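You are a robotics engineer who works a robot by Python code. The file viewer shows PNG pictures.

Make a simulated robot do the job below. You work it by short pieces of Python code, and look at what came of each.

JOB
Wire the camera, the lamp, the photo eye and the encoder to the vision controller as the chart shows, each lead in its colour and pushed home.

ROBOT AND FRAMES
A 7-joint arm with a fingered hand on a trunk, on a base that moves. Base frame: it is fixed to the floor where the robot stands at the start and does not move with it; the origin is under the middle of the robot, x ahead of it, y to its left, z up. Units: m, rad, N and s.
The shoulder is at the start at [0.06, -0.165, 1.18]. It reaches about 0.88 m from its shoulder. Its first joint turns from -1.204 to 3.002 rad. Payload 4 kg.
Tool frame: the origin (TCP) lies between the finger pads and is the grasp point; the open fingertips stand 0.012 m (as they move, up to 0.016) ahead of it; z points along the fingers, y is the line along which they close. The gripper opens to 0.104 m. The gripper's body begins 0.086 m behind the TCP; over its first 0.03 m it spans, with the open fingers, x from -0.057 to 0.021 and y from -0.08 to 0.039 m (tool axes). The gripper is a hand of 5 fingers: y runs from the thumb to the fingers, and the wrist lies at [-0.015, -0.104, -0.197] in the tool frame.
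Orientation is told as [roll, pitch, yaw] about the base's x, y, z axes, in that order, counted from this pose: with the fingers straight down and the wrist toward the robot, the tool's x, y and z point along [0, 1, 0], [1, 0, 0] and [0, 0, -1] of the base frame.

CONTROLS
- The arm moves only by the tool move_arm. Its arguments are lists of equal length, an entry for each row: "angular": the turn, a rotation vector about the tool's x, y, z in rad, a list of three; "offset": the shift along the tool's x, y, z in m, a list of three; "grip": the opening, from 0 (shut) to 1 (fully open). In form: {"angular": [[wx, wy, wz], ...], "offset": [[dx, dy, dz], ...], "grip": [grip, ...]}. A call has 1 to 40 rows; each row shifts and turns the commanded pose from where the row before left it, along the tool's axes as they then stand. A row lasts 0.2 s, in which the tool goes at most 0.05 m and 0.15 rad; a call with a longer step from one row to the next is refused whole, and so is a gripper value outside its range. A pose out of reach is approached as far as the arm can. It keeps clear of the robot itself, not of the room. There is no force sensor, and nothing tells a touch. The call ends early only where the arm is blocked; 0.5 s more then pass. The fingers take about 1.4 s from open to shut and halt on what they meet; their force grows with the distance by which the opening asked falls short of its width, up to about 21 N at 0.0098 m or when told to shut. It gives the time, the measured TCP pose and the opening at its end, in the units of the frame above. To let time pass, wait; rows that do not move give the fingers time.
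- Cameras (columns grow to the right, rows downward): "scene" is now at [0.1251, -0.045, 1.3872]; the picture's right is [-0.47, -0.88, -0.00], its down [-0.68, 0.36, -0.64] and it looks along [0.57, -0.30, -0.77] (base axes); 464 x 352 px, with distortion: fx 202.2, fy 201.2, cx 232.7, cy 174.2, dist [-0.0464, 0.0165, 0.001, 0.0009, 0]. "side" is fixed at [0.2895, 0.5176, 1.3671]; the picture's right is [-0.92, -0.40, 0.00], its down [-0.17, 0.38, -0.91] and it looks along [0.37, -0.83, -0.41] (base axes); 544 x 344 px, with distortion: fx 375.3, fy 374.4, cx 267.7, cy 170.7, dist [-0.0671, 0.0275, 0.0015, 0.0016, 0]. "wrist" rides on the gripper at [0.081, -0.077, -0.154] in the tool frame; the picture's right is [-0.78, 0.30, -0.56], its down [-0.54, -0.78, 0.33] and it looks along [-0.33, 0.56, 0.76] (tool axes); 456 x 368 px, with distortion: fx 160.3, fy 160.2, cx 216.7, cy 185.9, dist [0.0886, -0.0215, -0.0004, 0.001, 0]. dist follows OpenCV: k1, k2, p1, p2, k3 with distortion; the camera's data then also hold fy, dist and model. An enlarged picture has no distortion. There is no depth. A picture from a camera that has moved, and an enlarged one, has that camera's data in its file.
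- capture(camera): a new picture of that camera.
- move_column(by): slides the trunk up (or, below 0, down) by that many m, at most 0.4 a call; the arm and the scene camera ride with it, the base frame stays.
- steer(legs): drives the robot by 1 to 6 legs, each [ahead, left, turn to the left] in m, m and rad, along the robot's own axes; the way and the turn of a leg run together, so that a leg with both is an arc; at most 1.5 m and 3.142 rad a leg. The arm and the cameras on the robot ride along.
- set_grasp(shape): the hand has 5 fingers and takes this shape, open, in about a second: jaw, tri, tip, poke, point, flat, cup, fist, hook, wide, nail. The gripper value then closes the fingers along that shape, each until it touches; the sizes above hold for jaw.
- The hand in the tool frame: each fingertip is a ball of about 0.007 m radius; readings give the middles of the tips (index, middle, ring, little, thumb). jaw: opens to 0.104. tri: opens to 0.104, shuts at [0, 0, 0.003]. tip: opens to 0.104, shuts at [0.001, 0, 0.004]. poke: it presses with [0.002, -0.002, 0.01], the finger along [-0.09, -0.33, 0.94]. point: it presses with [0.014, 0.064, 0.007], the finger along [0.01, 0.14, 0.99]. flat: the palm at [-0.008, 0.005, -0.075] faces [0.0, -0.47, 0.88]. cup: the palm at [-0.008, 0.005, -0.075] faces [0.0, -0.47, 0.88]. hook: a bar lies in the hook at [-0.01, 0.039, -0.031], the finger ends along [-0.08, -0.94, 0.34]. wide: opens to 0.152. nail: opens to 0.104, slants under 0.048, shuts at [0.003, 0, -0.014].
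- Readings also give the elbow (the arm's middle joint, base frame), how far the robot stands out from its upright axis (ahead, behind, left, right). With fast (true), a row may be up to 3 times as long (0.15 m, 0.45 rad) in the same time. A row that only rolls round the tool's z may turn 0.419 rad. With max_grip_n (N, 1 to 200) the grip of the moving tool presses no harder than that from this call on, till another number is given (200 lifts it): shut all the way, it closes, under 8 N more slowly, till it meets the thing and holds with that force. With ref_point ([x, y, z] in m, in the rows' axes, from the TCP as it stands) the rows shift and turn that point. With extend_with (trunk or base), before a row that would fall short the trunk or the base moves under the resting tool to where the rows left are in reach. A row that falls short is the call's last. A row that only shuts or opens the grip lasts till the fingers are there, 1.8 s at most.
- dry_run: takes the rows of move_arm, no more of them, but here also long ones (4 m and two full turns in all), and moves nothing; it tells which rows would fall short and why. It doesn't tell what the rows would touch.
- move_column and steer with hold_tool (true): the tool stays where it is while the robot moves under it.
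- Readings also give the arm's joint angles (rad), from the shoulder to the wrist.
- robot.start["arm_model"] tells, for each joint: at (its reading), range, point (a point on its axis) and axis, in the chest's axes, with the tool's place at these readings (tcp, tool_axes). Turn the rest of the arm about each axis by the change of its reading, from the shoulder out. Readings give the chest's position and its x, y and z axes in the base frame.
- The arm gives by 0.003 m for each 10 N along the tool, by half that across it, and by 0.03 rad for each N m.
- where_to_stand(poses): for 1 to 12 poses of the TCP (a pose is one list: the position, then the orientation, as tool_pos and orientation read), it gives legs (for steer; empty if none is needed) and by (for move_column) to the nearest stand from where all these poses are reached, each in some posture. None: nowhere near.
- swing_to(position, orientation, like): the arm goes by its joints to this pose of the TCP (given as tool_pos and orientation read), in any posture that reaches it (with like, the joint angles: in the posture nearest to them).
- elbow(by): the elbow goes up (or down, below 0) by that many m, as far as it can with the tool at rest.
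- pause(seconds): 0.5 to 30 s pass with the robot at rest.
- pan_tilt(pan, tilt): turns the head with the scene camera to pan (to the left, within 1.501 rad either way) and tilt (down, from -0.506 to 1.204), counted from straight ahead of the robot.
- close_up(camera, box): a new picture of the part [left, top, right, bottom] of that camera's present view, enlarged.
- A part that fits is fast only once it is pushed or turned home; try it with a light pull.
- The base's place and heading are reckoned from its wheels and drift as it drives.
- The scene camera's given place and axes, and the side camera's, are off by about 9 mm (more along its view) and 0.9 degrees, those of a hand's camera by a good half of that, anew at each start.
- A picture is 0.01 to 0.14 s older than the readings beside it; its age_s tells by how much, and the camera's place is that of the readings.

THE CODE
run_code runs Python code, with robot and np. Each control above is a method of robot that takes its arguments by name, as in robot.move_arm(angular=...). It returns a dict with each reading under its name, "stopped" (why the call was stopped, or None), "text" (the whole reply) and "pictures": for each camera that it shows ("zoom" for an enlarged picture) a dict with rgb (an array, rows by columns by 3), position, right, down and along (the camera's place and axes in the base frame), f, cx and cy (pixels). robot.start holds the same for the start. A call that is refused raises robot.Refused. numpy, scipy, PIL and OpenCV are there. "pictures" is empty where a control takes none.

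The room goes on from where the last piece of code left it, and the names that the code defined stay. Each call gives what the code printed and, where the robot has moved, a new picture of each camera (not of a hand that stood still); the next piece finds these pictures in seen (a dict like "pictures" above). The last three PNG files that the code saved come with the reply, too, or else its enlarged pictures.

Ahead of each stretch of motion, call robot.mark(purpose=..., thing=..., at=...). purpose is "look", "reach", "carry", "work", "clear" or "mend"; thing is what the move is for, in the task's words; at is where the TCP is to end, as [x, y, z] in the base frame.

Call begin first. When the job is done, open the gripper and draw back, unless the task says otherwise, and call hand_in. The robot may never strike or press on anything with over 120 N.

Request:
begin()

```text
The code runs in /workdir/runs/start0.
time: 0.0
tool_pos: [0.2698, -0.3787, 1.2407]
orientation: [0.002, 0.001, -0.001]
finger_gap: 0.1035
shape: jaw
fingertips: [[0.0057, 0.0583, 0.0035], [-0.0112, 0.0572, 0.0048], [-0.0279, 0.0582, 0.0002], [-0.0427, 0.0568, -0.0192], [0.0009, -0.0588, 0.0017]]
joint angles: [1.183, 2.124, -0.4, 2.119, 2.075, -1.497, 0.271]
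elbow: [-0.0906, -0.4553, 1.2626]
trunk travel left (down, up): [-0.675, 0.235]
robot x, y, heading: [-0.0031, -0.0002, 0.004]
stands out: [0.346, 0.24, 0.24, 0.537]
chest position: [-0.0005, -0.0047, 1.1812]
chest axes: [[1.0, 0.0, 0.0001], [0.0, 1.0, 0.0037], [-0.0001, -0.0037, 1.0]]
head pan, tilt: [-0.487, 0.873]
at 0 s; pictures: scene, wrist, side
```

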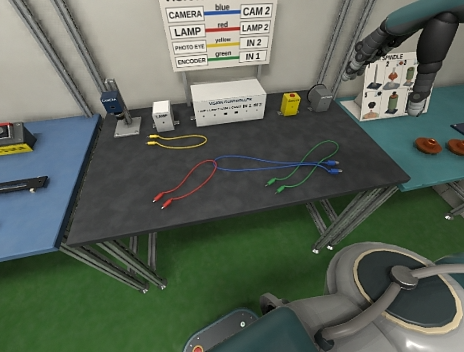

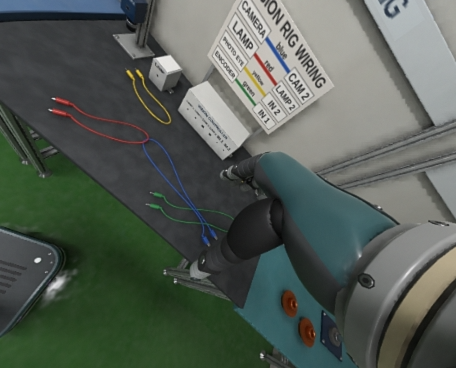

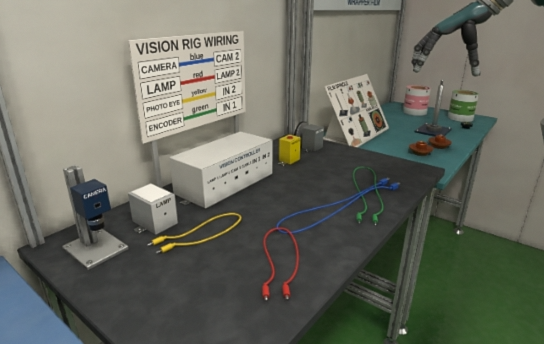

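```python
import numpy as np, json
from PIL import Image
print(robot.start.keys())
print({k:v for k,v in robot.start.items() if k not in('pictures','text')})
for c,p in robot.start['pictures'].items():
    print(c,{k:v for k,v in p.items() if k!='rgb'})
r=robot.close_up(camera='scene',box=[90,70,200,150]); print(r['pictures'].keys(), {k:(v if k!='rgb' else v.shape) for k,v in r['pictures']['zoom'].items()})
r=robot.close_up(camera='scene',box=[180,70,280,140])
r=robot.close_up(camera='scene',box=[260,70,360,140])
```

```text
dict_keys(['stopped', 'text', 'time', 'tool_pos', 'orientation', 'finger_gap', 'shape', 'fingertips', 'joint angles', 'elbow', 'trunk travel left (down, up)', 'robot x, y, heading', 'stands out', 'chest position', 'chest axes', 'head pan, tilt', 'pictures', 'arm_model'])
{'stopped': None, 'time': 0.0, 'tool_pos': [0.2698, -0.3787, 1.2407], 'orientation': [0.002, 0.001, -0.001], 'finger_gap': 0.1035, 'shape': 'jaw', 'fingertips': [[0.0057, 0.0583, 0.0035], [-0.0112, 0.0572, 0.0048], [-0.0279, 0.0582, 0.0002], [-0.0427, 0.0568, -0.0192], [0.0009, -0.0588, 0.0017]], 'joint angles': [1.183, 2.124, -0.4, 2.119, 2.075, -1.497, 0.271], 'elbow': [-0.0906, -0.4553, 1.2626], 'trunk travel left (down, up)': [-0.675, 0.235], 'robot x, y, heading': [-0.0031, -0.0002, 0.004], 'stands out': [0.346, 0.24, 0.24, 0.537], 'chest position': [-0.0005, -0.0047, 1.1812], 'chest axes': [[1.0, 0.0, 0.0001], [0.0, 1.0, 0.0037], [-0.0001, -0.0037, 1.0]], 'head pan, tilt': [-0.487, 0.873], 'arm_model': {'at': [1.18386, 2.12476, -0.39898, 2.11813, 2.0752, -1.49714, 0.27053], 'range': [[-1.15192, 2.96706], [-0.40143, 2.56563], [-2.56563, 2.56563], [0.03491, 2.51327], [-2.86234, 2.86234], [-2.00713, 2.00713], [-3.00197, 3.00197]], 'point': [[0.0601, -0.0906, 0.0002], [0.0601, -0.1606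, 0.0005], [0.0104, -0.2472, 0.0211], [-0.0924, -0.4535, 0.0837], [-0.0108, -0.4425, 0.1478], [0.1658, -0.3837, 0.2604], [0.1989, -0.384, 0.2165]], 'axis': [[0.0, -1.0, 0.0037], [-0.3775, -0.0035, -0.926], [-0.4871, -0.8497, 0.2018], [-0.579, 0.4872, 0.6538], [0.8118, 0.2699, 0.5178], [0.2135, -0.9625, 0.1671], [0.6018, -0.0052, -0.7987]], 'slides': [False, False, False, False, False, False, False], 'tcp': [0.2703, -0.37, 0.0631], 'tool_axes': [[0.0, 1.0, -0.0065], [1.0, 0.0, -0.0001], [-0.0001, -0.0065, -1.0]]}}
scene {'position': array([ 0.1251, -0.045 ,  1.3872]), 'right': array([-0.4673, -0.8841, -0.0034]), 'down': array([-0.6776,  0.3605, -0.641 ]), 'along': array([ 0.5679, -0.2972, -0.7675]), 'f': 202.2, 'cx': 232.7, 'cy': 174.2, 'fy': 201.2, 'dist': array([-0.0464,  0.0165,  0.001 ,  0.0009,  0.    ]), 'model': 'radial', 'age_s': 0.111}
wrist {'position': array([ 0.1923, -0.2986,  1.3954]), 'right': array([ 0.296 , -0.7765,  0.5562]), 'down': array([-0.7768, -0.5345, -0.3329]), 'along': array([ 0.5558, -0.3335, -0.7615]), 'f': 160.3, 'cx': 216.7, 'cy': 185.9, 'fy': 160.2, 'dist': array([ 0.0886, -0.0215, -0.0004,  0.001 ,  0.    ]), 'model': 'radial', 'age_s': 0.119}
side {'position': array([0.2895, 0.5176, 1.3671]), 'right': array([-0.9155, -0.4024,  0.    ]), 'down': array([-0.1655,  0.3765, -0.9115]), 'along': array([ 0.3668, -0.8345, -0.4113]), 'f': 375.3, 'cx': 267.7, 'cy': 170.7, 'fy': 374.4, 'dist': array([-0.0671,  0.0275,  0.0015,  0.0016,  0.    ]), 'model': 'radial', 'age_s': 0.115}
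dict_keys(['zoom']) {'position': array([ 0.1251, -0.045 ,  1.3872]), 'right': array([-0.4673, -0.8841, -0.0034]), 'down': array([-0.6776,  0.3605, -0.641 ]), 'along': array([ 0.5679, -0.2972, -0.7675]), 'f': 820.2, 'cx': 597.0, 'cy': 445.8, 'age_s': 0.111, 'rgb': (354, 464, 3)}
at 0 s; pictures: 002_zoom.png, 003_zoom.png, 004_zoom.png
```

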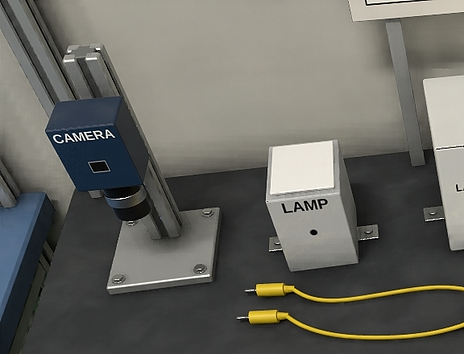

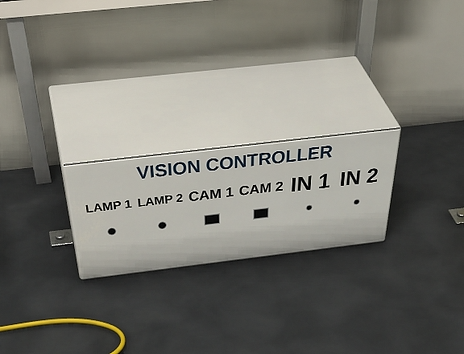

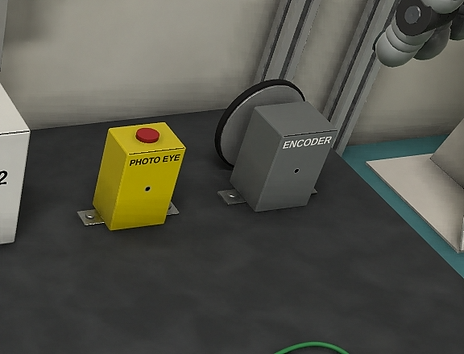

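```python
r=robot.close_up(camera='scene',box=[145,170,205,215])
r=robot.close_up(camera='scene',box=[255,135,345,200])
r=robot.close_up(camera='scene',box=[160,0,280,80])
```

```text
at 0 s; pictures: 005_zoom.png, 006_zoom.png, 007_zoom.png
```

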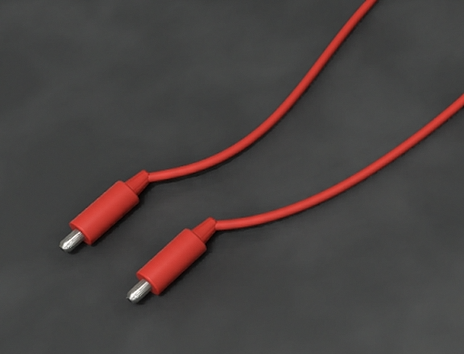

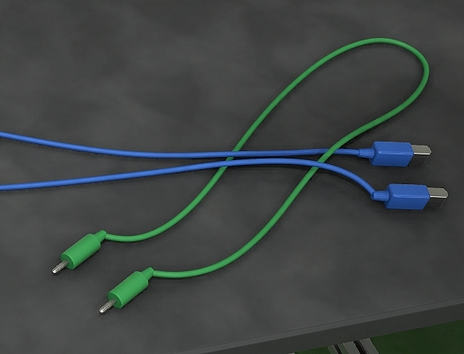

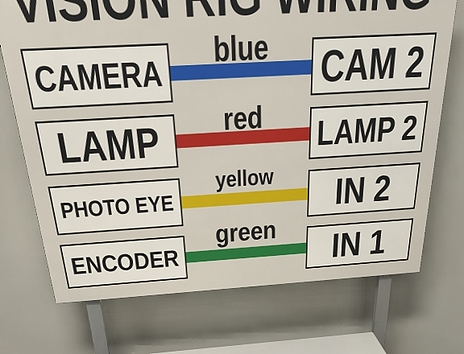

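```python
r=robot.close_up(camera='side',box=[50,160,200,270])
r=robot.close_up(camera='side',box=[190,110,340,210])
r=robot.close_up(camera='side',box=[330,160,420,230])
```

```text
at 0 s; pictures: 008_zoom.png, 009_zoom.png, 010_zoom.png
```

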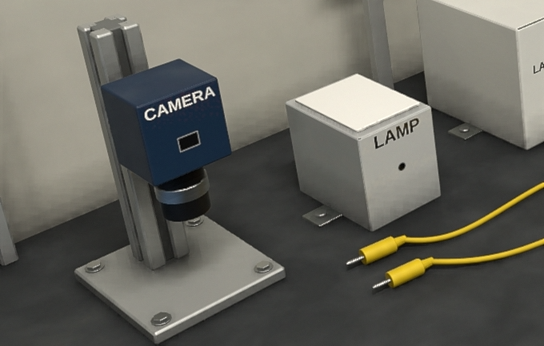

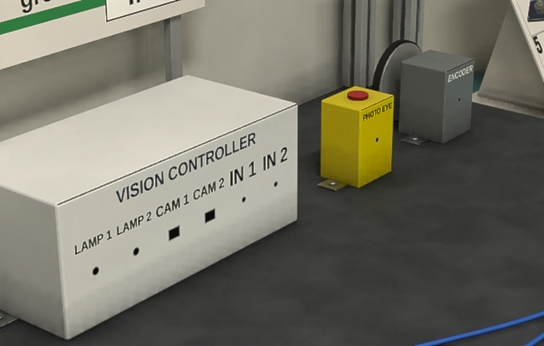

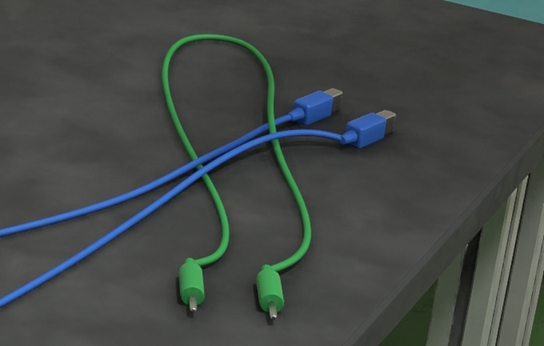

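```python
import cv2, os
from scipy.spatial.transform import Rotation as Rot
from scipy.optimize import least_squares
np.set_printoptions(precision=4,suppress=True,linewidth=160)
def ray(p,u,v):
    if 'dist' in p and p.get('dist') is not None:
        K=np.array([[p['f'],0,p['cx']],[0,p.get('fy',p['f']),p['cy']],[0,0,1]])
        x,y=cv2.undistortPoints(np.array([[[u,v]]],float),K,np.array(p['dist'],float))[0,0]
    else:
        x=(u-p['cx'])/p['f'];y=(v-p['cy'])/p['f']
    d=np.array(p['right'])*x+np.array(p['down'])*y+np.array(p['along'])
    return np.array(p['position'],float),d/np.linalg.norm(d)
def proj(p,X):
    X=np.atleast_2d(X)-p['position']
    Q=np.stack([X@p['right'],X@p['down'],X@p['along']],1)
    if 'dist' in p and p.get('dist') is not None:
        K=np.array([[p['f'],0,p['cx']],[0,p.get('fy',p['f']),p['cy']],[0,0,1]])
        return cv2.projectPoints(Q,np.zeros(3),np.zeros(3),K,np.array(p['dist'],float))[0][:,0]
    return np.stack([p['f']*Q[:,0]/Q[:,2]+p['cx'],p['f']*Q[:,1]/Q[:,2]+p['cy']],1)
def tri(rays):
    A=np.zeros((3,3));b=np.zeros(3)
    for o,d in rays:
        M=np.eye(3)-np.outer(d,d);A+=M;b+=M@o
    X=np.linalg.solve(A,b)
    return X,[float(np.linalg.norm(np.cross(X-o,d))) for o,d in rays]
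def onz(r,z):
    o,d=r;return o+d*(z-o[2])/d[2]
def zoom(cam,box):
    return robot.close_up(camera=cam,box=[int(round(b)) for b in box])['pictures']['zoom']
Z={}
Z[2]=zoom('scene',[90,70,200,150]);Z[3]=zoom('scene',[180,70,280,140]);Z[4]=zoom('scene',[260,70,360,140])
Z[5]=zoom('scene',[145,170,205,215]);Z[6]=zoom('scene',[255,135,345,200])
Z[8]=zoom('side',[50,160,200,270]);Z[9]=zoom('side',[190,110,340,210]);Z[10]=zoom('side',[330,160,420,230])
pts={'cam':[(2,98,166),(8,189,142)],'lamp':[(2,314,232),(8,402,166)],
'L1':[(3,112,231),(9,95,271)],'L2':[(3,162,225),(9,136,251)],'C1':[(3,212,219),(9,174,233)],'C2':[(3,261,213),(9,210,215)],'I1':[(3,309,207.5),(9,244,199)],'I2':[(3,356.5,202),(9,275.5,184)],
'pe':[(4,148,189),(9,377,140)],'enc':[(4,297,171),(9,460,99.5)],
'y1tip':[(2,245,291),(8,347,264)],'y2tip':[(2,236,318),(8,373,289)],
'g1tip':[(6,53,272),(10,193,313)],'g2tip':[(6,101,312),(10,272,322)],
'b1tip':[(6,430,150),(10,340,93)],'b2tip':[(6,447,193),(10,394,114)],
'ctlBL':[(3,80,279),(9,67,338)],'ctlBR':[(3,385,240),(9,297,221)],'ctlTL':[(3,62,165),(9,57,206)],'ctlTR':[(3,400,127),(9,298,103)]}
for k,v in pts.items():
    X,e=tri([ray(Z[i],u,w) for i,u,w in v]);print(k,X,np.round(e,4))
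r=robot.close_up(camera='side',box=[250,265,310,310]);Z[11]=r['pictures']['zoom']
```

```text
cam [0.8933 0.0401 0.9894] [0.0091 0.0091]
lamp [ 0.8484 -0.1128  0.8978] [0.0092 0.0092]
L1 [ 0.8032 -0.2691  0.9034] [0.0085 0.0085]
L2 [ 0.7894 -0.3116  0.9046] [0.0082 0.0082]
C1 [ 0.7771 -0.3553  0.9044] [0.0081 0.0081]
C2 [ 0.7641 -0.3983  0.9053] [0.0077 0.0077]
I1 [ 0.7512 -0.441   0.9055] [0.0075 0.0075]
I2 [ 0.7394 -0.4845  0.905 ] [0.0073 0.0073]
pe [ 0.6954 -0.6396  0.8999] [0.0068 0.0068]
enc [ 0.6518 -0.7876  0.9011] [0.006 0.006]
y1tip [ 0.843  -0.0318  0.8583] [0.0101 0.0101]
y2tip [ 0.8054 -0.0151  0.8585] [0.0107 0.0107]
g1tip [ 0.4091 -0.3127  0.8634] [0.0094 0.0094]
g2tip [ 0.3709 -0.3227  0.8617] [0.0094 0.0094]
b1tip [ 0.3714 -0.5927  0.8726] [0.0079 0.0079]
b2tip [ 0.3371 -0.5713  0.8741] [0.0081 0.0081]
ctlBL [ 0.8123 -0.2355  0.8572] [0.0087 0.0087]
ctlBR [ 0.7328 -0.5181  0.8557] [0.0088 0.0088]
ctlTL [ 0.8118 -0.2366  0.9722] [0.008 0.008]
ctlTR [ 0.7294 -0.5148  0.9753] [0.0065 0.0065]
at 0 s; pictures: 017_zoom.png, 018_zoom.png, 019_zoom.png
```

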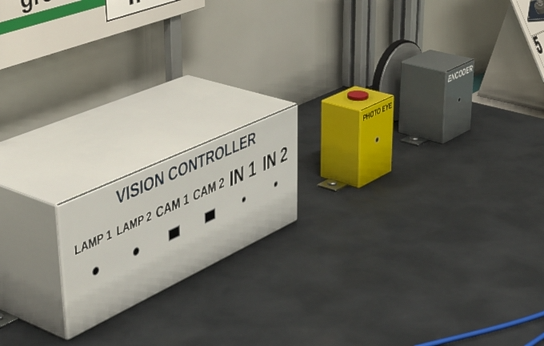

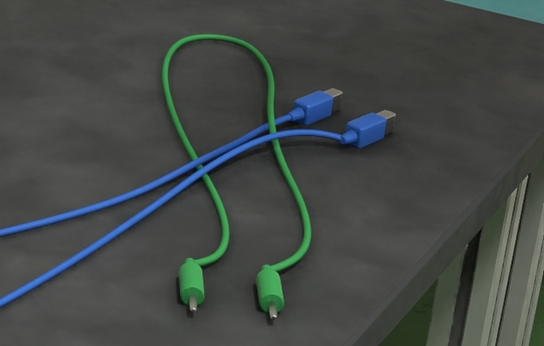

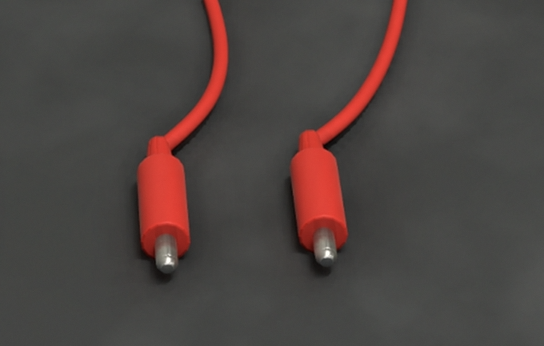

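```python
Z['hs']=zoom('side',[400,0,530,90])
Z['hc']=zoom('scene',[330,0,464,125])
Z['x']=zoom('scene',[195,145,240,180])
```

```text
at 0 s; pictures: 020_zoom.png, 021_zoom.png, 022_zoom.png
```

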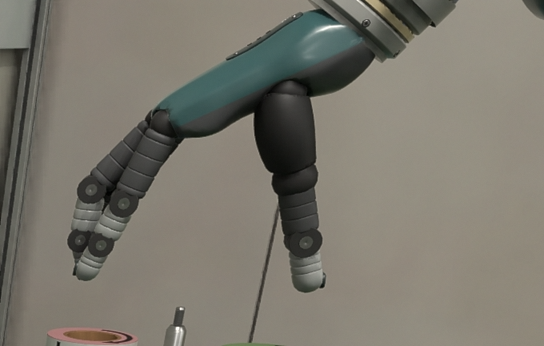

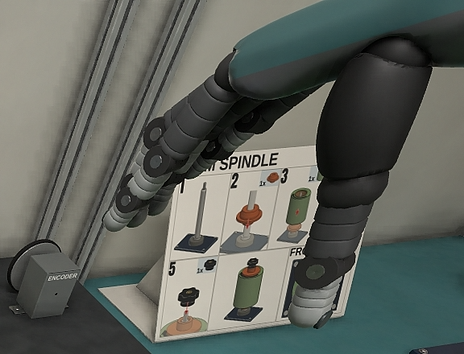

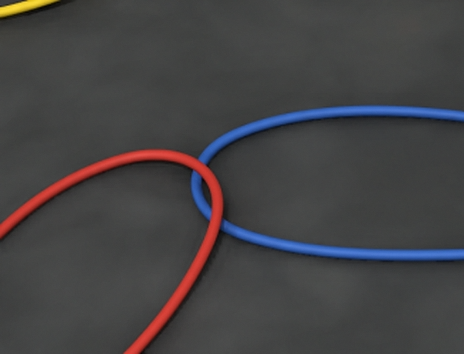

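```python
Z['bs']=zoom('side',[372,170,408,196])
Z['bc']=zoom('scene',[318,153,350,180])
Z['hw']=zoom('wrist',[170,140,330,290])
```

```text
at 0 s; pictures: 023_zoom.png, 024_zoom.png, 025_zoom.png
```

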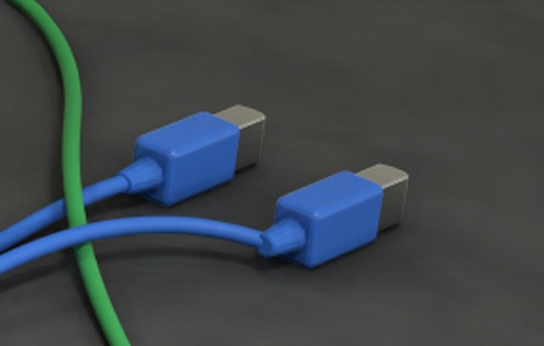

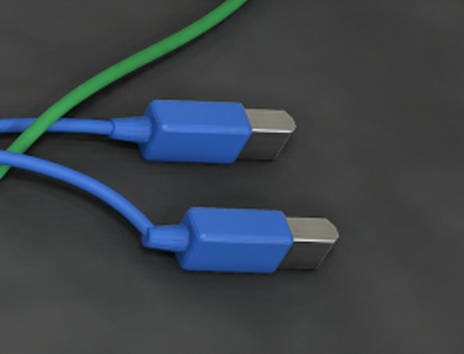

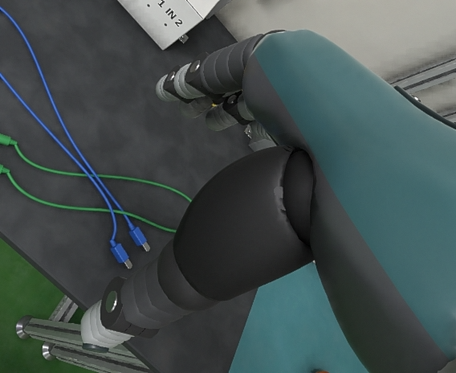

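```python
Z['c2s']=zoom('side',[228,158,264,186])
Z['c2c']=zoom('scene',[218,100,256,124])
Z['cams']=zoom('side',[86,186,118,212])
```

```text
at 0 s; pictures: 026_zoom.png, 027_zoom.png, 028_zoom.png
```

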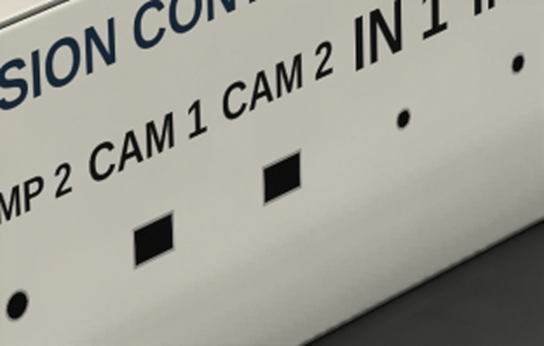

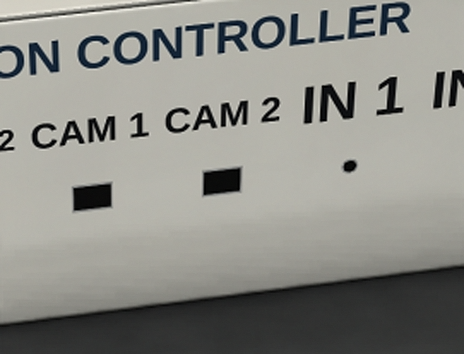

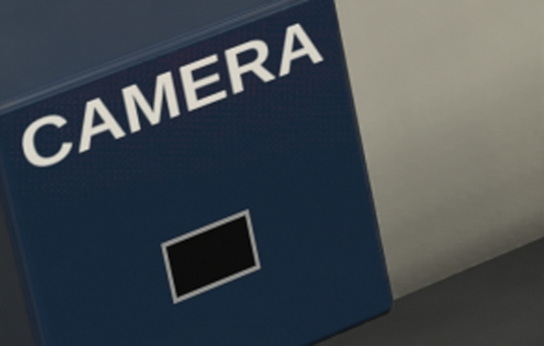

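```python
Z['x1']=zoom('scene',[288,152,328,180])
Z['x2']=zoom('side',[350,176,390,204])
Z['x3']=zoom('wrist',[180,190,230,250])
```

```text
at 0 s; pictures: 029_zoom.png, 030_zoom.png, 031_zoom.png
```

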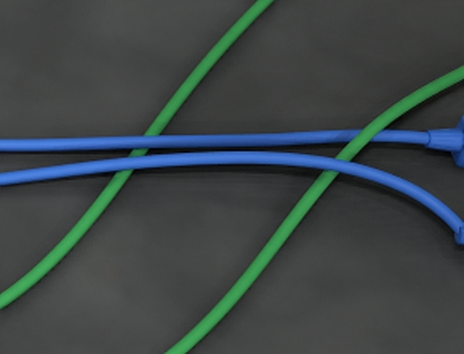

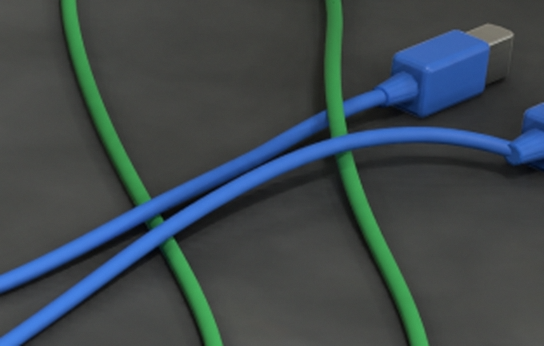

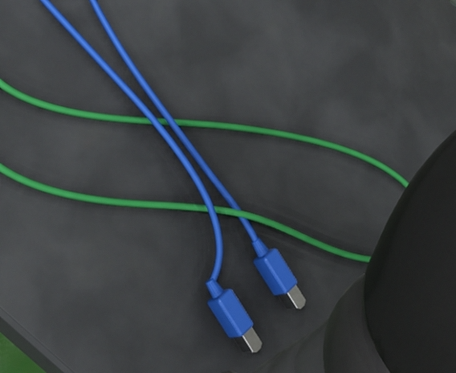

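```python
Z['w1']=zoom('wrist',[175,95,250,165])
Z['w2']=zoom('wrist',[110,20,190,100])
Z['w3']=zoom('wrist',[40,85,90,125])
for k in ['c2s','c2c','cams','bs','bc','x3','w1','w2','w3']:
    print(k,Z[k]['f'],Z[k]['cx'],Z[k]['cy'],Z[k]['rgb'].shape)
print(os.listdir('.'))
```

```text
c2s 4621.4 539.5 157.0 (346, 544, 3)
c2c 2453.3 179.9 940.0 (354, 464, 3)
cams 4888.0 2462.9 -200.6 (346, 544, 3)
bs 4935.4 -1345.9 10.0 (346, 544, 3)
bc 2600.7 -1085.0 279.1 (354, 464, 3)
x3 1008.3 301.0 -25.6 (373, 456, 3)
w1 879.4 250.9 486.4 (373, 456, 3)
w2 809.2 548.5 785.9 (373, 456, 3)
w3 1559.5 1611.1 924.6 (373, 456, 3)
['now.json', '.link', '.new', '.mark', '.shown', 'printed.txt', 'pics']
at 0 s; pictures: 032_zoom.png, 033_zoom.png, 034_zoom.png
```

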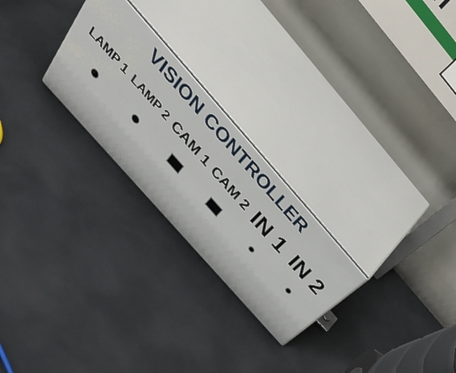

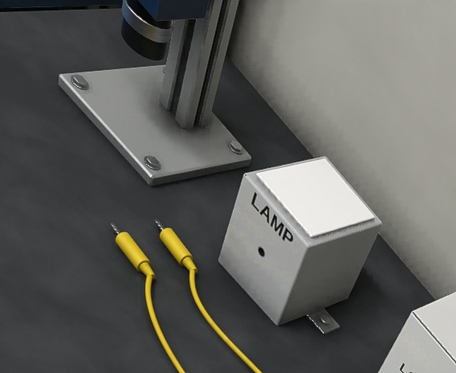

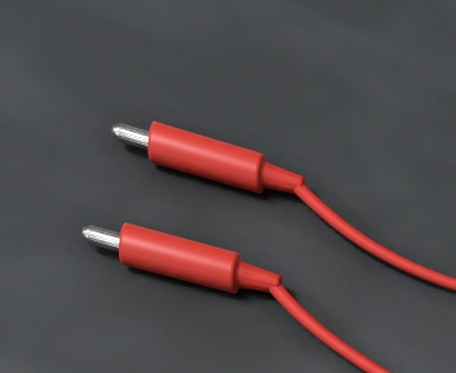

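```python
def dark(p,u,v,r=8,frac=0.5):
    g=p['rgb'].astype(float).mean(2); u0,v0=int(round(u)),int(round(v))
    s=g[max(v0-r,0):v0+r+1,max(u0-r,0):u0+r+1]
    lo=np.percentile(s,2); hi=np.median(np.r_[s[0],s[-1],s[:,0],s[:,-1]])
    m=(s<lo+(hi-lo)*0.75).astype(np.uint8)
    n,lab=cv2.connectedComponents(m)
    yy,xx=np.mgrid[:s.shape[0],:s.shape[1]]
    cy,cx=v0-max(v0-r,0),u0-max(u0-r,0)
    best=min(range(1,n),key=lambda i:((yy[lab==i]-cy)**2+(xx[lab==i]-cx)**2).min())
    w=np.clip((hi-s)/(hi-lo),0,1)*(lab==best)
    return (w*xx).sum()/w.sum()+max(u0-r,0),(w*yy).sum()/w.sum()+max(v0-r,0)
def camR(p): 
    R=np.stack([p['right'],p['down'],p['along']],1); U,_,Vt=np.linalg.svd(R); return U@Vt
OBS=[]
CAMOF={2:'scene',3:'scene',4:'scene',5:'scene',6:'scene',8:'side',9:'side',10:'side',11:'side','hs':'side','hc':'scene','bs':'side','bc':'scene','hw':'wrist','c2s':'side','c2c':'scene','cams':'side','x3':'wrist','w1':'wrist','w2':'wrist','w3':'wrist'}
def add(name,p,cam,u,v,sig=1.0,stand=0):
    OBS.append(dict(name=name,cam=cam,pos=np.array(p['position']),R=camR(p),xy=np.array([(u-p['cx'])/p['f'],(v-p['cy'])/p['f']]),sig=np.hypot(sig/p['f'],0.0002),stand=stand))
socks={'cam':[(2,98,166,0),('cams',211,256,0)],'lamp':[(2,314,232,8),(8,402,166,8),('w2',262,252,8)],
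'L1':[(3,112,231,8),(9,95,271,8),('w1',95,73,8)],'L2':[(3,162,225,8),(9,136,251,8),('w1',135,118,8)],
'C1':[(3,212,219,11),(9,174,233,11),('w1',175,163,12),('c2s',153,239,32),('c2c',92,197,25)],'C2':[(3,261,213,11),(9,210,215,11),('w1',213,207,12),('c2s',282,177,32),('c2c',222,181,25)],
'I1':[(3,309,207.5,6),(9,244,199,6),('w1',251,249,6),('c2s',403,119,15),('c2c',350,166,12)],'I2':[(3,356.5,202,6),(9,275.5,184,6),('w1',288,290,6),('c2s',518,63,15)],
'pe':[(4,148,189,6),(9,377,140,5)],'enc':[(4,297,171,5),(9,460,99.5,4)]}
for k,v in socks.items():
    for i,u,w,r in v:
        if r: u2,w2=dark(Z[i],u,w,r)
        else: u2,w2=u,w
        if np.hypot(u2-u,w2-w)>1.5: print('moved',k,i,u2-u,w2-w)
        add(k,Z[i],CAMOF[i],u2,w2,0.5 if r else 1.0)
oth={'y1tip':[(2,245,291),(8,347,264),('w2',156,221)],'y2tip':[(2,236,318),(8,373,289),('w2',112,224)],
'g1tip':[(6,53,272),(10,193,313)],'g2tip':[(6,101,312),(10,272,322)],
'r1tip':[(5,62,247),(11,167,268),('w3',112,129)],'r2tip':[(5,130,299),(11,327,261),('w3',82,232)],
'ctlBL':[(3,80,279),(9,67,338),('w1',43,79)],'ctlBR':[(3,385,240),(9,297,221),('w1',282,345)],'ctlTL':[(3,62,165),(9,57,206)],'ctlTR':[(3,400,127),(9,298,103),('w1',370,278)],
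'ctlBackR':[(3,355,56),(9,188,76),('w1',429,205)],
'scr1':[(2,118,279),(8,160,318),('w2',80,81)],'scr2':[(2,200,269),(8,262,266),('w2',152,161)],
'lampBL':[(2,291,271),(8,372,230),('w2',219,261)],'lampBR':[(2,358,262),(8,440,195),('w2',277,325)],
'b1c':[('bs',128,181),('bc',111,128),('x3',255,241)],'b2c':[('bs',264,242),('bc',144,238),('x3',212,283)],
}
for k,v in oth.items():
    for i,u,w in v: add(k,Z[i],CAMOF[i],u,w,4 if k in('b1c','b2c') else 1.5)
def Rtool(o): return Rot.from_euler('xyz',o).as_matrix()@np.array([[0,1,0],[1,0,0],[0,0,-1.]]).T
s=robot.start
T0=np.array(s['tool_pos']);R0=Rtool(s['orientation'])
tips=[T0+R0@np.array(t) for t in s['fingertips']]
for nm,t in zip('imrlt',tips):
    print(nm,t,[proj(Z[k],t)[0].round(0) for k in('hs','hc','hw')])
CAMS=['scene','side','wrist']
def corr(p,cam,C):
    q=dict(p);R=camR(p);c=C[cam];R2=R@Rot.from_rotvec(c[3:]).as_matrix()
    q['position']=np.array(p['position'])+R@c[:3];q['right'],q['down'],q['along']=R2.T;return q
def show(imgs,name,scale=1):
    h=max(i.shape[0] for i in imgs)
    im=np.concatenate([np.pad(i,((0,h-i.shape[0]),(0,4),(0,0))) for i in imgs],1)
    if scale!=1: im=cv2.resize(im,None,fx=scale,fy=scale,interpolation=cv2.INTER_CUBIC)
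    Image.fromarray(im).save(name)
ims=[]
for k in('hs','hc','hw'):
    im=Z[k]['rgb'].copy()
    for t in tips:
        uv=proj(Z[k],t)[0]; d=(t-Z[k]['position'])@Z[k]['along']
        cv2.circle(im,tuple(int(round(x)) for x in uv),int(round(0.007*Z[k]['f']/d)),(255,0,0),1)
    ims.append(im)
show(ims,'a.png')
```

```text
i [ 0.3281 -0.3731  1.2372] [array([ 81., 268.]), array([130., 224.]), array([167.,  92.])]
m [ 0.327  -0.3899  1.2358] [array([ 85., 266.]), array([150., 221.]), array([188., 111.])]
r [ 0.328  -0.4067  1.2404] [array([ 86., 255.]), array([172., 207.]), array([216., 123.])]
l [ 0.3266 -0.4215  1.2598] [array([ 95., 219.]), array([207., 169.]), array([260., 128.])]
t [ 0.211  -0.3777  1.2391] [array([301., 276.]), array([336., 316.]), array([ 96., 325.])]
at 0 s; pictures: a.png
```

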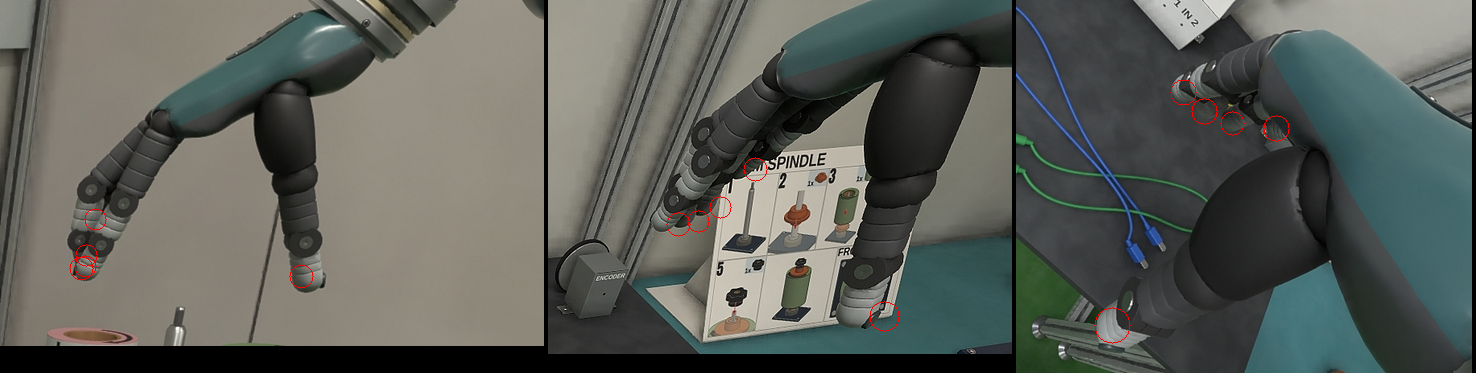

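```python
KNOWN={'i0':(tips[0],0.001,0),'t0':(tips[4],0.001,0)}
for k,u,v in [('hs',87,269),('hc',113,219),('hw',168,92)]: add('i0',Z[k],CAMOF[k],u,v,3)
for k,u,v in [('hs',307,277),('hc',305,310),('hw',98,328)]: add('t0',Z[k],CAMOF[k],u,v,4)
SAMEZ=[['L1','L2','C1','C2','I1','I2'],['ctlBL','ctlBR','lampBL','lampBR'],['ctlTL','ctlTR','ctlBackR'],['y1tip','y2tip','g1tip','g2tip'],['r1tip','r2tip'],['scr1','scr2']]
VERT=[('ctlBL','ctlTL'),('ctlBR','ctlTR')]
def standT(s):
    return Rot.from_rotvec([0,0,s[2]]).as_matrix(),np.array([s[0],s[1],0])
def BA(verbose=True):
    global C,P,ST
    from collections import Counter
    cnt=Counter(o['name'] for o in OBS)
    names=[n for n in cnt if cnt[n]>=2 or n in KNOWN]
    obs=[o for o in OBS if o['name'] in names]
    ns=max(o['stand'] for o in obs)
    X0=[]
    for n in names:
        if n in KNOWN: X0.append(KNOWN[n][0]);continue
        rs=[]
        for o in obs:
            if o['name']==n:
                d=o['R']@np.r_[o['xy'],1];rs.append((o['pos'],d/np.linalg.norm(d)))
        X0.append(tri(rs)[0])
    idx={n:i for i,n in enumerate(names)}
    ci=np.array([CAMS.index(o['cam']) for o in obs]);pi=np.array([idx[o['name']] for o in obs]);si=np.array([0 if o['cam']=='side' else o['stand'] for o in obs])
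    Rs=np.array([o['R'] for o in obs]);ps=np.array([o['pos'] for o in obs]);xy=np.array([o['xy'] for o in obs]);sg=np.array([o['sig'] for o in obs])
    pri=np.array([[.006,.006,.009,.011,.011,.011],[.006,.006,.009,.011,.011,.011],[.0035,.0035,.005,.0065,.0065,.0065]])
    def unpack(x): return x[:18].reshape(3,6),np.vstack([np.zeros(3),x[18:18+3*ns].reshape(ns,3)]),x[18+3*ns:].reshape(-1,3)
    def f(x,raw=False):
        c,st,X=unpack(x)
        dR=Rot.from_rotvec(c[:,3:]).as_matrix()
        sR=Rot.from_rotvec(np.c_[np.zeros((len(st),2)),st[:,2]]).as_matrix(); sT=np.c_[st[:,:2],np.zeros(len(st))]
        Xl=np.einsum('nji,nj->ni',sR[si],X[pi]-sT[si])
        q=np.einsum('nji,nj->ni',Rs,Xl-ps)-c[ci,:3]
        q=np.einsum('nji,nj->ni',dR[ci],q)
        e=(q[:,:2]/q[:,2:]-xy)/sg[:,None]
        if raw: return e
        r=[e.ravel(),(c/pri).ravel(),(st[1:]/[.03,.03,.05]).ravel()]
        for n,(Xk,s_,k) in KNOWN.items():
            if n in idx: r.append((X[idx[n]]-(sR[k]@Xk+sT[k]))/s_)
        for g in SAMEZ:
            z=np.array([X[idx[n],2] for n in g if n in idx]); r.append((z-z.mean())/0.0005)
        for a,b in VERT: r.append((X[idx[a],:2]-X[idx[b],:2])/0.0015)
        return np.concatenate(r)
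    sol=least_squares(f,np.r_[np.zeros(18+3*ns),np.ravel(X0)],loss='soft_l1',f_scale=2,x_scale='jac')
    c,ST,X=unpack(sol.x);C={k:c[i] for i,k in enumerate(CAMS)};P={n:X[i] for n,i in idx.items()}
    if verbose:
        e=f(sol.x,True);print('rms',np.sqrt((e**2).mean()))
        for o,ee in zip(obs,e):
            if np.abs(ee).max()>3: print(' out',o['name'],o['cam'],o['stand'],ee)
        for k in C: print(k,C[k])
        print('stands',ST)
    return sol
BA()
for n in P: print(n,P[n])
```

```text
rms 0.3299736237802938
scene [ 0.0055  0.007  -0.0122 -0.0119  0.     -0.0171]
side [-0.0007  0.0011  0.0037  0.0026 -0.0007 -0.0043]
wrist [-0.0006 -0.001   0.0021 -0.0087  0.0003  0.0034]
stands [[0. 0. 0.]]
cam [0.8785 0.0491 0.9882]
lamp [ 0.8387 -0.1055  0.895 ]
L1 [ 0.7968 -0.2642  0.9   ]
L2 [ 0.7852 -0.3085  0.9   ]
C1 [ 0.7733 -0.3528  0.8999]
C2 [ 0.7617 -0.397   0.9   ]
I1 [ 0.75   -0.4413  0.9   ]
I2 [ 0.7384 -0.4854  0.9   ]
pe [ 0.6968 -0.6447  0.8948]
enc [ 0.6565 -0.7992  0.8947]
y1tip [ 0.8316 -0.0252  0.8556]
y2tip [ 0.795  -0.0093  0.8555]
g1tip [ 0.4052 -0.3195  0.8555]
g2tip [ 0.3663 -0.3291  0.8553]
r1tip [0.51   0.0239 0.8579]
r2tip [0.4747 0.0057 0.858 ]
ctlBL [ 0.8069 -0.232   0.8518]
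ctlBR [ 0.7309 -0.5188  0.8516]
ctlTL [ 0.8064 -0.2317  0.9685]
ctlTR [ 0.7314 -0.5191  0.9688]
ctlBackR [ 0.8624 -0.5522  0.9686]
scr1 [0.9002 0.0832 0.8614]
scr2 [0.8803 0.0084 0.8614]
lampBL [ 0.8481 -0.0737  0.8516]
lampBR [ 0.831  -0.1389  0.8516]
b1c [ 0.3934 -0.5667  0.8604]
b2c [ 0.3601 -0.548   0.8595]
i0 [ 0.3282 -0.373   1.2371]
t0 [ 0.211  -0.3778  1.2392]
at 0 s; pictures: none, as the robot has not moved
```

```python
def cz(k): return corr(Z[k],CAMOF[k],C)
def T(*v): 
    X,e=tri([ray(cz(k),u,w) for k,u,w in v]); return X,max(e)
d=P['I2']-P['L1'];al=np.arctan2(d[1],d[0])+np.pi/2;print('normal yaw',np.degrees(al))
nv=np.array([np.cos(al),np.sin(al),0]);lv=np.array([-np.sin(al),np.cos(al),0]);zv=np.array([0,0,1.])
def uvz(X): return np.array([X@nv,X@lv,X[2]])
for n in ['cam','lamp','L1','L2','C1','C2','I1','I2','pe','enc','y1tip','y2tip','r1tip','r2tip','g1tip','g2tip','b1c','b2c','ctlBackR']: print(n,uvz(P[n]))
def onplane(r,X,n): o,d=r; return o+d*((X-o)@n)/(d@n)
print('C2 corners',[uvz(onplane(ray(cz('c2s'),u,v),P['C2'],nv))-uvz(P['C2']) for u,v in [(264,169),(300,152),(300,185),(265,203)]])
print('cam corners',[uvz(onplane(ray(cz('cams'),u,v),P['cam'],nv))-uvz(P['cam']) for u,v in [(165,245),(246,214),(257,266),(176,298)]])
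# blue 2 shell: top front near corner, bottom front near corner, top front far corner
print(T(('bs',409,177),('bc',339,235)),T(('bs',383,164),('bc',326,219)))
print('bottom near',T(('bs',402,221),('bc',316,269)))
print('shell rear top near',T(('bs',384,189),('bc',293,238)))
print('body rear top near',T(('bs',312,222),('bc',197,237)),'rear bottom near',T(('bs',308,267),('bc',182,269)),'rear top far',T(('bs',279,199),('bc',191,209)))
S0={c:corr(robot.start['pictures'][c],c,C) for c in CAMS}
for u,v in [(66,245),(410,180),(103,117)]: print('table',uvz(onz(ray(S0['scene'],u,v),0.85)))
ims=[cv2.resize(Z[k]['rgb'][y:y+150,x:x+230],None,fx=3,fy=3,interpolation=cv2.INTER_CUBIC) for k,x,y in [('bs',220,140),('bc',125,160)]]
show(ims,'a.png')
```

```text
normal yaw -14.790790454902691
cam [0.8369 0.2717 0.9882]
lamp [0.8378 0.1121 0.895 ]
L1 [ 0.8378 -0.0521  0.9   ]
L2 [ 0.8379 -0.0978  0.9   ]
C1 [ 0.8378 -0.1437  0.8999]
C2 [ 0.8378 -0.1894  0.9   ]
I1 [ 0.8378 -0.2352  0.9   ]
I2 [ 0.8378 -0.2809  0.9   ]
pe [ 0.8383 -0.4454  0.8948]
enc [ 0.8388 -0.6051  0.8947]
y1tip [0.8105 0.188  0.8556]
y2tip [0.771  0.194  0.8555]
r1tip [0.487  0.1533 0.8579]
r2tip [0.4575 0.1267 0.858 ]
g1tip [ 0.4734 -0.2054  0.8555]
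g2tip [ 0.4381 -0.2247  0.8553]
b1c [ 0.5251 -0.4475  0.8604]
b2c [ 0.4881 -0.4379  0.8595]
ctlBackR [ 0.9748 -0.3137  0.9686]
C2 corners [array([-0.    ,  0.0063,  0.0043]), array([-0.    , -0.0069,  0.0043]), array([ 0.    , -0.0067, -0.0045]), array([-0.    ,  0.0062, -0.0048])]
cam corners [array([0.    , 0.0065, 0.0048]), array([ 0.    , -0.0066,  0.0046]), array([-0.    , -0.0067, -0.0047]), array([-0.    ,  0.0066, -0.0046])]
(array([ 0.3341, -0.5896,  0.8637]), 0.0006510798989632335) (array([ 0.3396, -0.5895,  0.8655]), 2.3595579026561768e-05)
bottom near (array([ 0.3333, -0.5862,  0.8534]), 0.0001380066422879209)
shell rear top near (array([ 0.3383, -0.576 ,  0.8657]), 0.0004027798659491128)
body rear top near (array([ 0.3513, -0.5556,  0.8636]), 0.000128131829362089) rear bottom near (array([ 0.3502, -0.5549,  0.8523]), 0.00030235491106281434) rear top far (array([ 0.359 , -0.5599,  0.8656]), 0.00034483703178627827)
table [0.3992 0.3872 0.85  ]
table [ 0.3959 -0.7126  0.85  ]
table [1.0062 0.3985 0.85  ]
at 0 s; pictures: a.png
```

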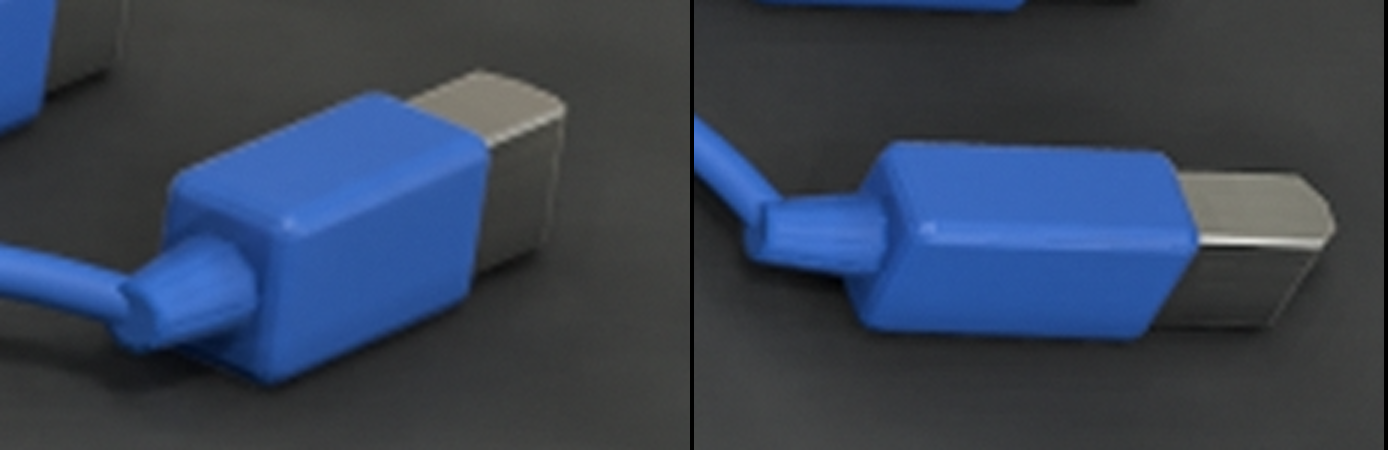

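```python
AM=robot.start['arm_model']
qat=np.array(AM['at']);qlim=np.array(AM['range']);jp=np.array(AM['point']);ja=np.array(AM['axis']);ja/=np.linalg.norm(ja,axis=1)[:,None]
tcp0=np.array(AM['tcp']);U_,_,V_=np.linalg.svd(np.array(AM['tool_axes']).T);Rt0=U_@V_
def rod(a,t):
    K=np.array([[0,-a[2],a[1]],[a[2],0,-a[0]],[-a[1],a[0],0]]);return np.eye(3)+np.sin(t)*K+(1-np.cos(t))*K@K
def fk(q):
    R=np.eye(3);t=np.zeros(3);ps=[];ax=[]
    for i in range(7):
        ps.append(R@jp[i]+t);ax.append(R@ja[i])
        Ri=rod(ja[i],q[i]-qat[i]);t=t+R@(jp[i]-Ri@jp[i]);R=R@Ri
    return R@tcp0+t,R@Rt0,np.array(ps),np.array(ax)
qmid=qlim.mean(1);qh=(qlim[:,1]-qlim[:,0])/2
def logR(R): return cv2.Rodrigues(R)[0].ravel()
def ik(p,R,q,it=60,ns=0.15):
    q=q.copy()
    for k in range(it):
        pp,RR,ps,ax=fk(q)
        e=np.r_[p-pp,0.3*logR(R@RR.T)]
        J=np.vstack([np.cross(ax,pp-ps).T,0.3*ax.T])
        Ji=J.T@np.linalg.inv(J@J.T+1e-4*np.eye(6))
        g=-(((q-qmid)/qh)**5)*ns*(k<it-10)
        dq=Ji@e+(np.eye(7)-Ji@J)@g
        dq*=min(1,0.4/np.abs(dq).max()) if np.abs(dq).max()>0 else 1
        q=np.clip(q+dq,qlim[:,0],qlim[:,1])
    pp,RR,ps,ax=fk(q)
    return q,np.linalg.norm(np.r_[p-pp,0.3*logR(R@RR.T)]),ps
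def gR(yaw,th,rho=0,pitch=0):
    a=np.array([np.cos(yaw),np.sin(yaw),0]);z0=-zv;y0=np.cross(z0,a)
    R=np.stack([a*np.cos(th)-z0*np.sin(th),y0,z0*np.cos(th)+a*np.sin(th)],1)
    return rod(y0,pitch)@rod(a,rho)@R
def W(u,v,z): return nv*u+lv*v+zv*z
rd=np.radians
th=rd(22)
def keyposes(th):
    return {'bpick':(W(.50,-.465,.86),gR(rd(-122),th)),
 'C2':(W(.82,-.189,.9),gR(al,th,rd(90))),'cam':(W(.82,.272,.988),gR(al,th,rd(90))),
 'rpick':(W(.49,.12,.86),gR(rd(118),th)),'lamp':(W(.82,.112,.895),gR(al,th,rd(50))),'L2':(W(.82,-.098,.9),gR(al,th,rd(50))),
 'ypick':(W(.79,.16,.86),gR(rd(80),th)),'I2':(W(.82,-.281,.9),gR(al,th,rd(50))),'pe':(W(.82,-.445,.895),gR(al,th,rd(50))),
 'gpick':(W(.46,-.24,.86),gR(rd(122),th)),'I1':(W(.82,-.235,.9),gR(al,th,rd(50))),'enc':(W(.82,-.605,.895),gR(al,th,rd(40)))}
rng=np.random.default_rng(0)
def sols(p,R,base,head,cz_,n=14):
    Rb=rod(zv,head);pl=Rb.T@(p-np.r_[base[:2],cz_]);Rl=Rb.T@R
    out=[]
    for i in range(n):
        q0=qat if i==0 else qmid+qh*rng.uniform(-.8,.8,7)
        q,e,ps=ik(pl,Rl,q0)
        if e<0.002:
            m=(qh-np.abs(q-qmid)).min()
            if not any(np.abs(q-o[1]).max()<0.5 for o in out): out.append((m,q,uvz(Rb@ps[3]+np.r_[base[:2],cz_])))
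    return sorted(out,key=lambda o:-o[0])
import time;t=time.time()
for k,(p,R) in keyposes(th).items():
    print(k)
    for m,q,el in sols(p,R,W(.14,-.10,0),0,1.25)[:4]: print('   %.2f'%m,q.round(2),el.round(2))
print(time.time()-t)
```

```text
bpick
   0.33 [ 1.13  1.39 -1.72  1.67 -1.44  1.68  0.94] [ 0.39 -0.54  1.21]
   0.31 [ 1.43 -0.09  2.08  1.67  0.98  1.21 -0.62] [ 0.56 -0.14  1.19]
   0.30 [ 1.    1.39 -1.57  1.66  1.68 -1.7  -2.2 ] [ 0.39 -0.54  1.21]
   0.21 [ 0.55  1.37 -1.06  1.67 -1.54  1.79  0.95] [ 0.37 -0.55  1.18]
C2
   1.18 [ 0.76  1.   -1.07  1.21 -0.92  0.74 -1.35] [ 0.45 -0.47  1.11]
   1.06 [ 0.51  0.85 -0.54  1.21 -1.32  0.94 -1.22] [ 0.43 -0.45  1.06]
   1.02 [ 0.48  0.81 -0.45  1.21  1.75 -0.99  1.94] [ 0.42 -0.44  1.05]
   0.75 [ 1.21  1.03 -1.82  1.21 -0.3   0.59 -1.68] [ 0.48 -0.47  1.18]
cam
   0.47 [ 1.18  0.07 -1.3   0.86 -1.76  0.59 -0.32] [ 0.55 -0.16  1.13]
   0.43 [ 1.51  0.03 -2.09  0.86 -0.73  0.25 -0.6 ] [ 0.57 -0.15  1.22]
   0.19 [ 1.17  0.07 -1.27  0.86  1.36 -0.6   2.81] [ 0.55 -0.16  1.12]
   0.17 [ 0.88 -0.23 -0.3   0.86  0.62 -0.98  2.47] [ 0.48 -0.09  1.05]
rpick
   0.50 [ 0.63  0.5  -1.24  2.01  0.49 -1.02  1.01] [ 0.46 -0.33  1.01]
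   0.20 [ 0.87  0.54 -1.51  2.01 -2.66  0.92 -1.89] [ 0.5  -0.33  1.06]
lamp
   0.65 [ 1.27  0.25 -1.54  1.05 -2.    1.08 -0.16] [ 0.56 -0.22  1.15]
   0.23 [ 0.99  0.16 -0.94  1.05  0.69 -1.33  2.77] [ 0.53 -0.2   1.07]
   0.23 [ 0.77 -0.17 -0.21  1.05  0.03 -1.48  2.37] [ 0.46 -0.12  1.02]
L2
   0.89 [ 1.16  0.79 -1.41  1.44 -1.97  1.07 -0.35] [ 0.52 -0.4   1.15]
   0.45 [ 0.61  0.39 -0.32  1.44  0.54 -1.56  2.36] [ 0.46 -0.31  1.  ]
   0.37 [ 1.65  0.71 -2.2   1.44 -1.62  0.69 -0.24] [ 0.55 -0.37  1.26]
   0.32 [ 0.59 -0.07  0.25  1.44 -0.03 -1.69  1.89] [ 0.43 -0.17  0.98]
ypick
   0.55 [ 0.92  0.15 -1.06  1.08  0.43 -0.92  1.2 ] [ 0.51 -0.2   1.05]
   0.47 [ 1.26  0.21 -1.73  1.08 -2.4   0.72 -1.52] [ 0.56 -0.21  1.15]
I2
   1.04 [ 1.06  1.12 -1.32  1.41 -1.75  0.97 -0.77] [ 0.46 -0.49  1.17]
   0.73 [ 0.61  0.96 -0.58  1.41  1.11 -1.25  2.27] [ 0.43 -0.47  1.09]
   0.63 [ 1.    1.12 -1.23  1.41  1.37 -1.    2.37] [ 0.45 -0.49  1.17]
   0.26 [ 0.69  0.02  0.74  1.41 -0.14 -1.75  1.39] [ 0.46 -0.2   1.  ]
pe
   1.02 [ 0.89  1.23 -1.1   1.08 -1.48  0.99 -1.31] [ 0.42 -0.52  1.18]
   0.97 [ 0.78  1.2  -0.94  1.08  1.59 -1.04  1.83] [ 0.42 -0.51  1.16]
   0.79 [ 0.53  1.07 -0.4   1.08 -1.84  1.22 -1.33] [ 0.41 -0.5   1.11]
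   0.66 [ 0.46  0.94 -0.12  1.08  1.09 -1.35  1.76] [ 0.41 -0.48  1.08]
gpick
   0.30 [ 0.74  1.65 -1.63  2.22  1.86 -0.2  -0.45] [ 0.32 -0.57  1.26]
   0.30 [-0.56  0.47  0.45  2.22  1.27 -1.4  -0.46] [ 0.14 -0.43  0.99]
   0.30 [ 0.61  1.65 -1.51  2.22 -1.26  0.19  2.68] [ 0.32 -0.57  1.26]
   0.30 [-0.22  1.69 -0.74  2.22 -0.94  0.11  2.4 ] [ 0.35 -0.56  1.28]
I1
   1.02 [ 1.22  1.06 -1.54  1.45 -1.75  0.92 -0.62] [ 0.48 -0.47  1.19]
   0.88 [ 0.84  1.   -0.97  1.45 -1.95  1.13 -0.69] [ 0.46 -0.47  1.13]
   0.65 [ 0.58  0.81 -0.46  1.45  0.94 -1.36  2.31] [ 0.44 -0.44  1.06]
   0.32 [ 0.5   0.33  0.18  1.45  0.4  -1.68  1.91] [ 0.43 -0.31  0.98]
enc
   0.41 [ 1.08  0.69  1.29  0.45 -0.63 -1.3   0.9 ] [ 0.51 -0.41  1.14]
   0.41 [ 0.86  1.01 -0.4   0.45  1.11 -1.21  1.28] [ 0.46 -0.48  1.14]
   0.41 [ 1.18  1.12 -1.56  0.45 -1.15  1.01 -1.85] [ 0.46 -0.49  1.19]
   0.41 [ 0.99  1.09 -1.    0.45  1.58 -1.1   1.31] [ 0.46 -0.49  1.17]
7.667630434036255
at 0 s; pictures: none, as the robot has not moved
```

```python
def topview(p,u0,u1,v0,v1,res,z=0.853):
    us=np.arange(u1,u0,-res);vs=np.arange(v1,v0,-res)
    UU,VV=np.meshgrid(us,vs,indexing='ij')
    X=UU[...,None]*nv+VV[...,None]*lv+z*zv
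    uv=proj(p,X.reshape(-1,3)).reshape(*UU.shape,2).astype(np.float32)
    return cv2.remap(p['rgb'],uv[...,0],uv[...,1],cv2.INTER_CUBIC)
def grid(im,u1,v1,res,step=0.1):
    im=im.copy()
    for u in np.arange(np.floor(u1/step)*step,u1-im.shape[0]*res,-step):
        y=int(round((u1-u)/res));cv2.line(im,(0,y),(12,y),(255,255,255),1);cv2.putText(im,'%.2f'%u,(14,y+4),0,0.35,(255,255,255),1)
    for v in np.arange(np.floor(v1/step)*step,v1-im.shape[1]*res,-step):
        x=int(round((v1-v)/res));cv2.line(im,(x,im.shape[0]-12),(x,im.shape[0]),(255,255,255),1);cv2.putText(im,'%.2f'%v,(x-14,im.shape[0]-14),0,0.35,(255,255,255),1)
    return im
def mosaic(u0=.38,u1=.9,v0=-.72,v1=.4,res=.001,z=0.853,fix=None):
    fix=fix or (lambda p,c:corr(p,c,C))
    base=robot.capture(camera='scene')['pictures']['scene'];pc=fix(base,'scene')
    out=topview(pc,u0,u1,v0,v1,res,z)
    for va in np.arange(v1,v0,-0.28):
        for ua in (u1,(u0+u1)/2):
            ub=ua-(u1-u0)/2;vb=max(va-0.28,v0)
            uv=proj(pc,np.array([W(a,b,z) for a in(ua,ub) for b in(va,vb)]))
            lo=np.clip(uv.min(0)-3,0,[463,351]);hi=np.clip(uv.max(0)+3,0,[464,352])
            if (hi-lo).min()<8: continue
            pz=fix(zoom('scene',[*lo,*hi]),'scene');t=topview(pz,u0,u1,v0,v1,res,z)
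            sl=np.s_[int((u1-ua)/res):int((u1-ub)/res)+1,int((v1-va)/res):int((v1-vb)/res)+1]
            m=t[sl].sum(2)>0;out[sl][m]=t[sl][m]
    return grid(out,u1,v1,res)
M0=mosaic();Image.fromarray(M0).save('top.png')
```

```text
at 0 s; pictures: top.png
```

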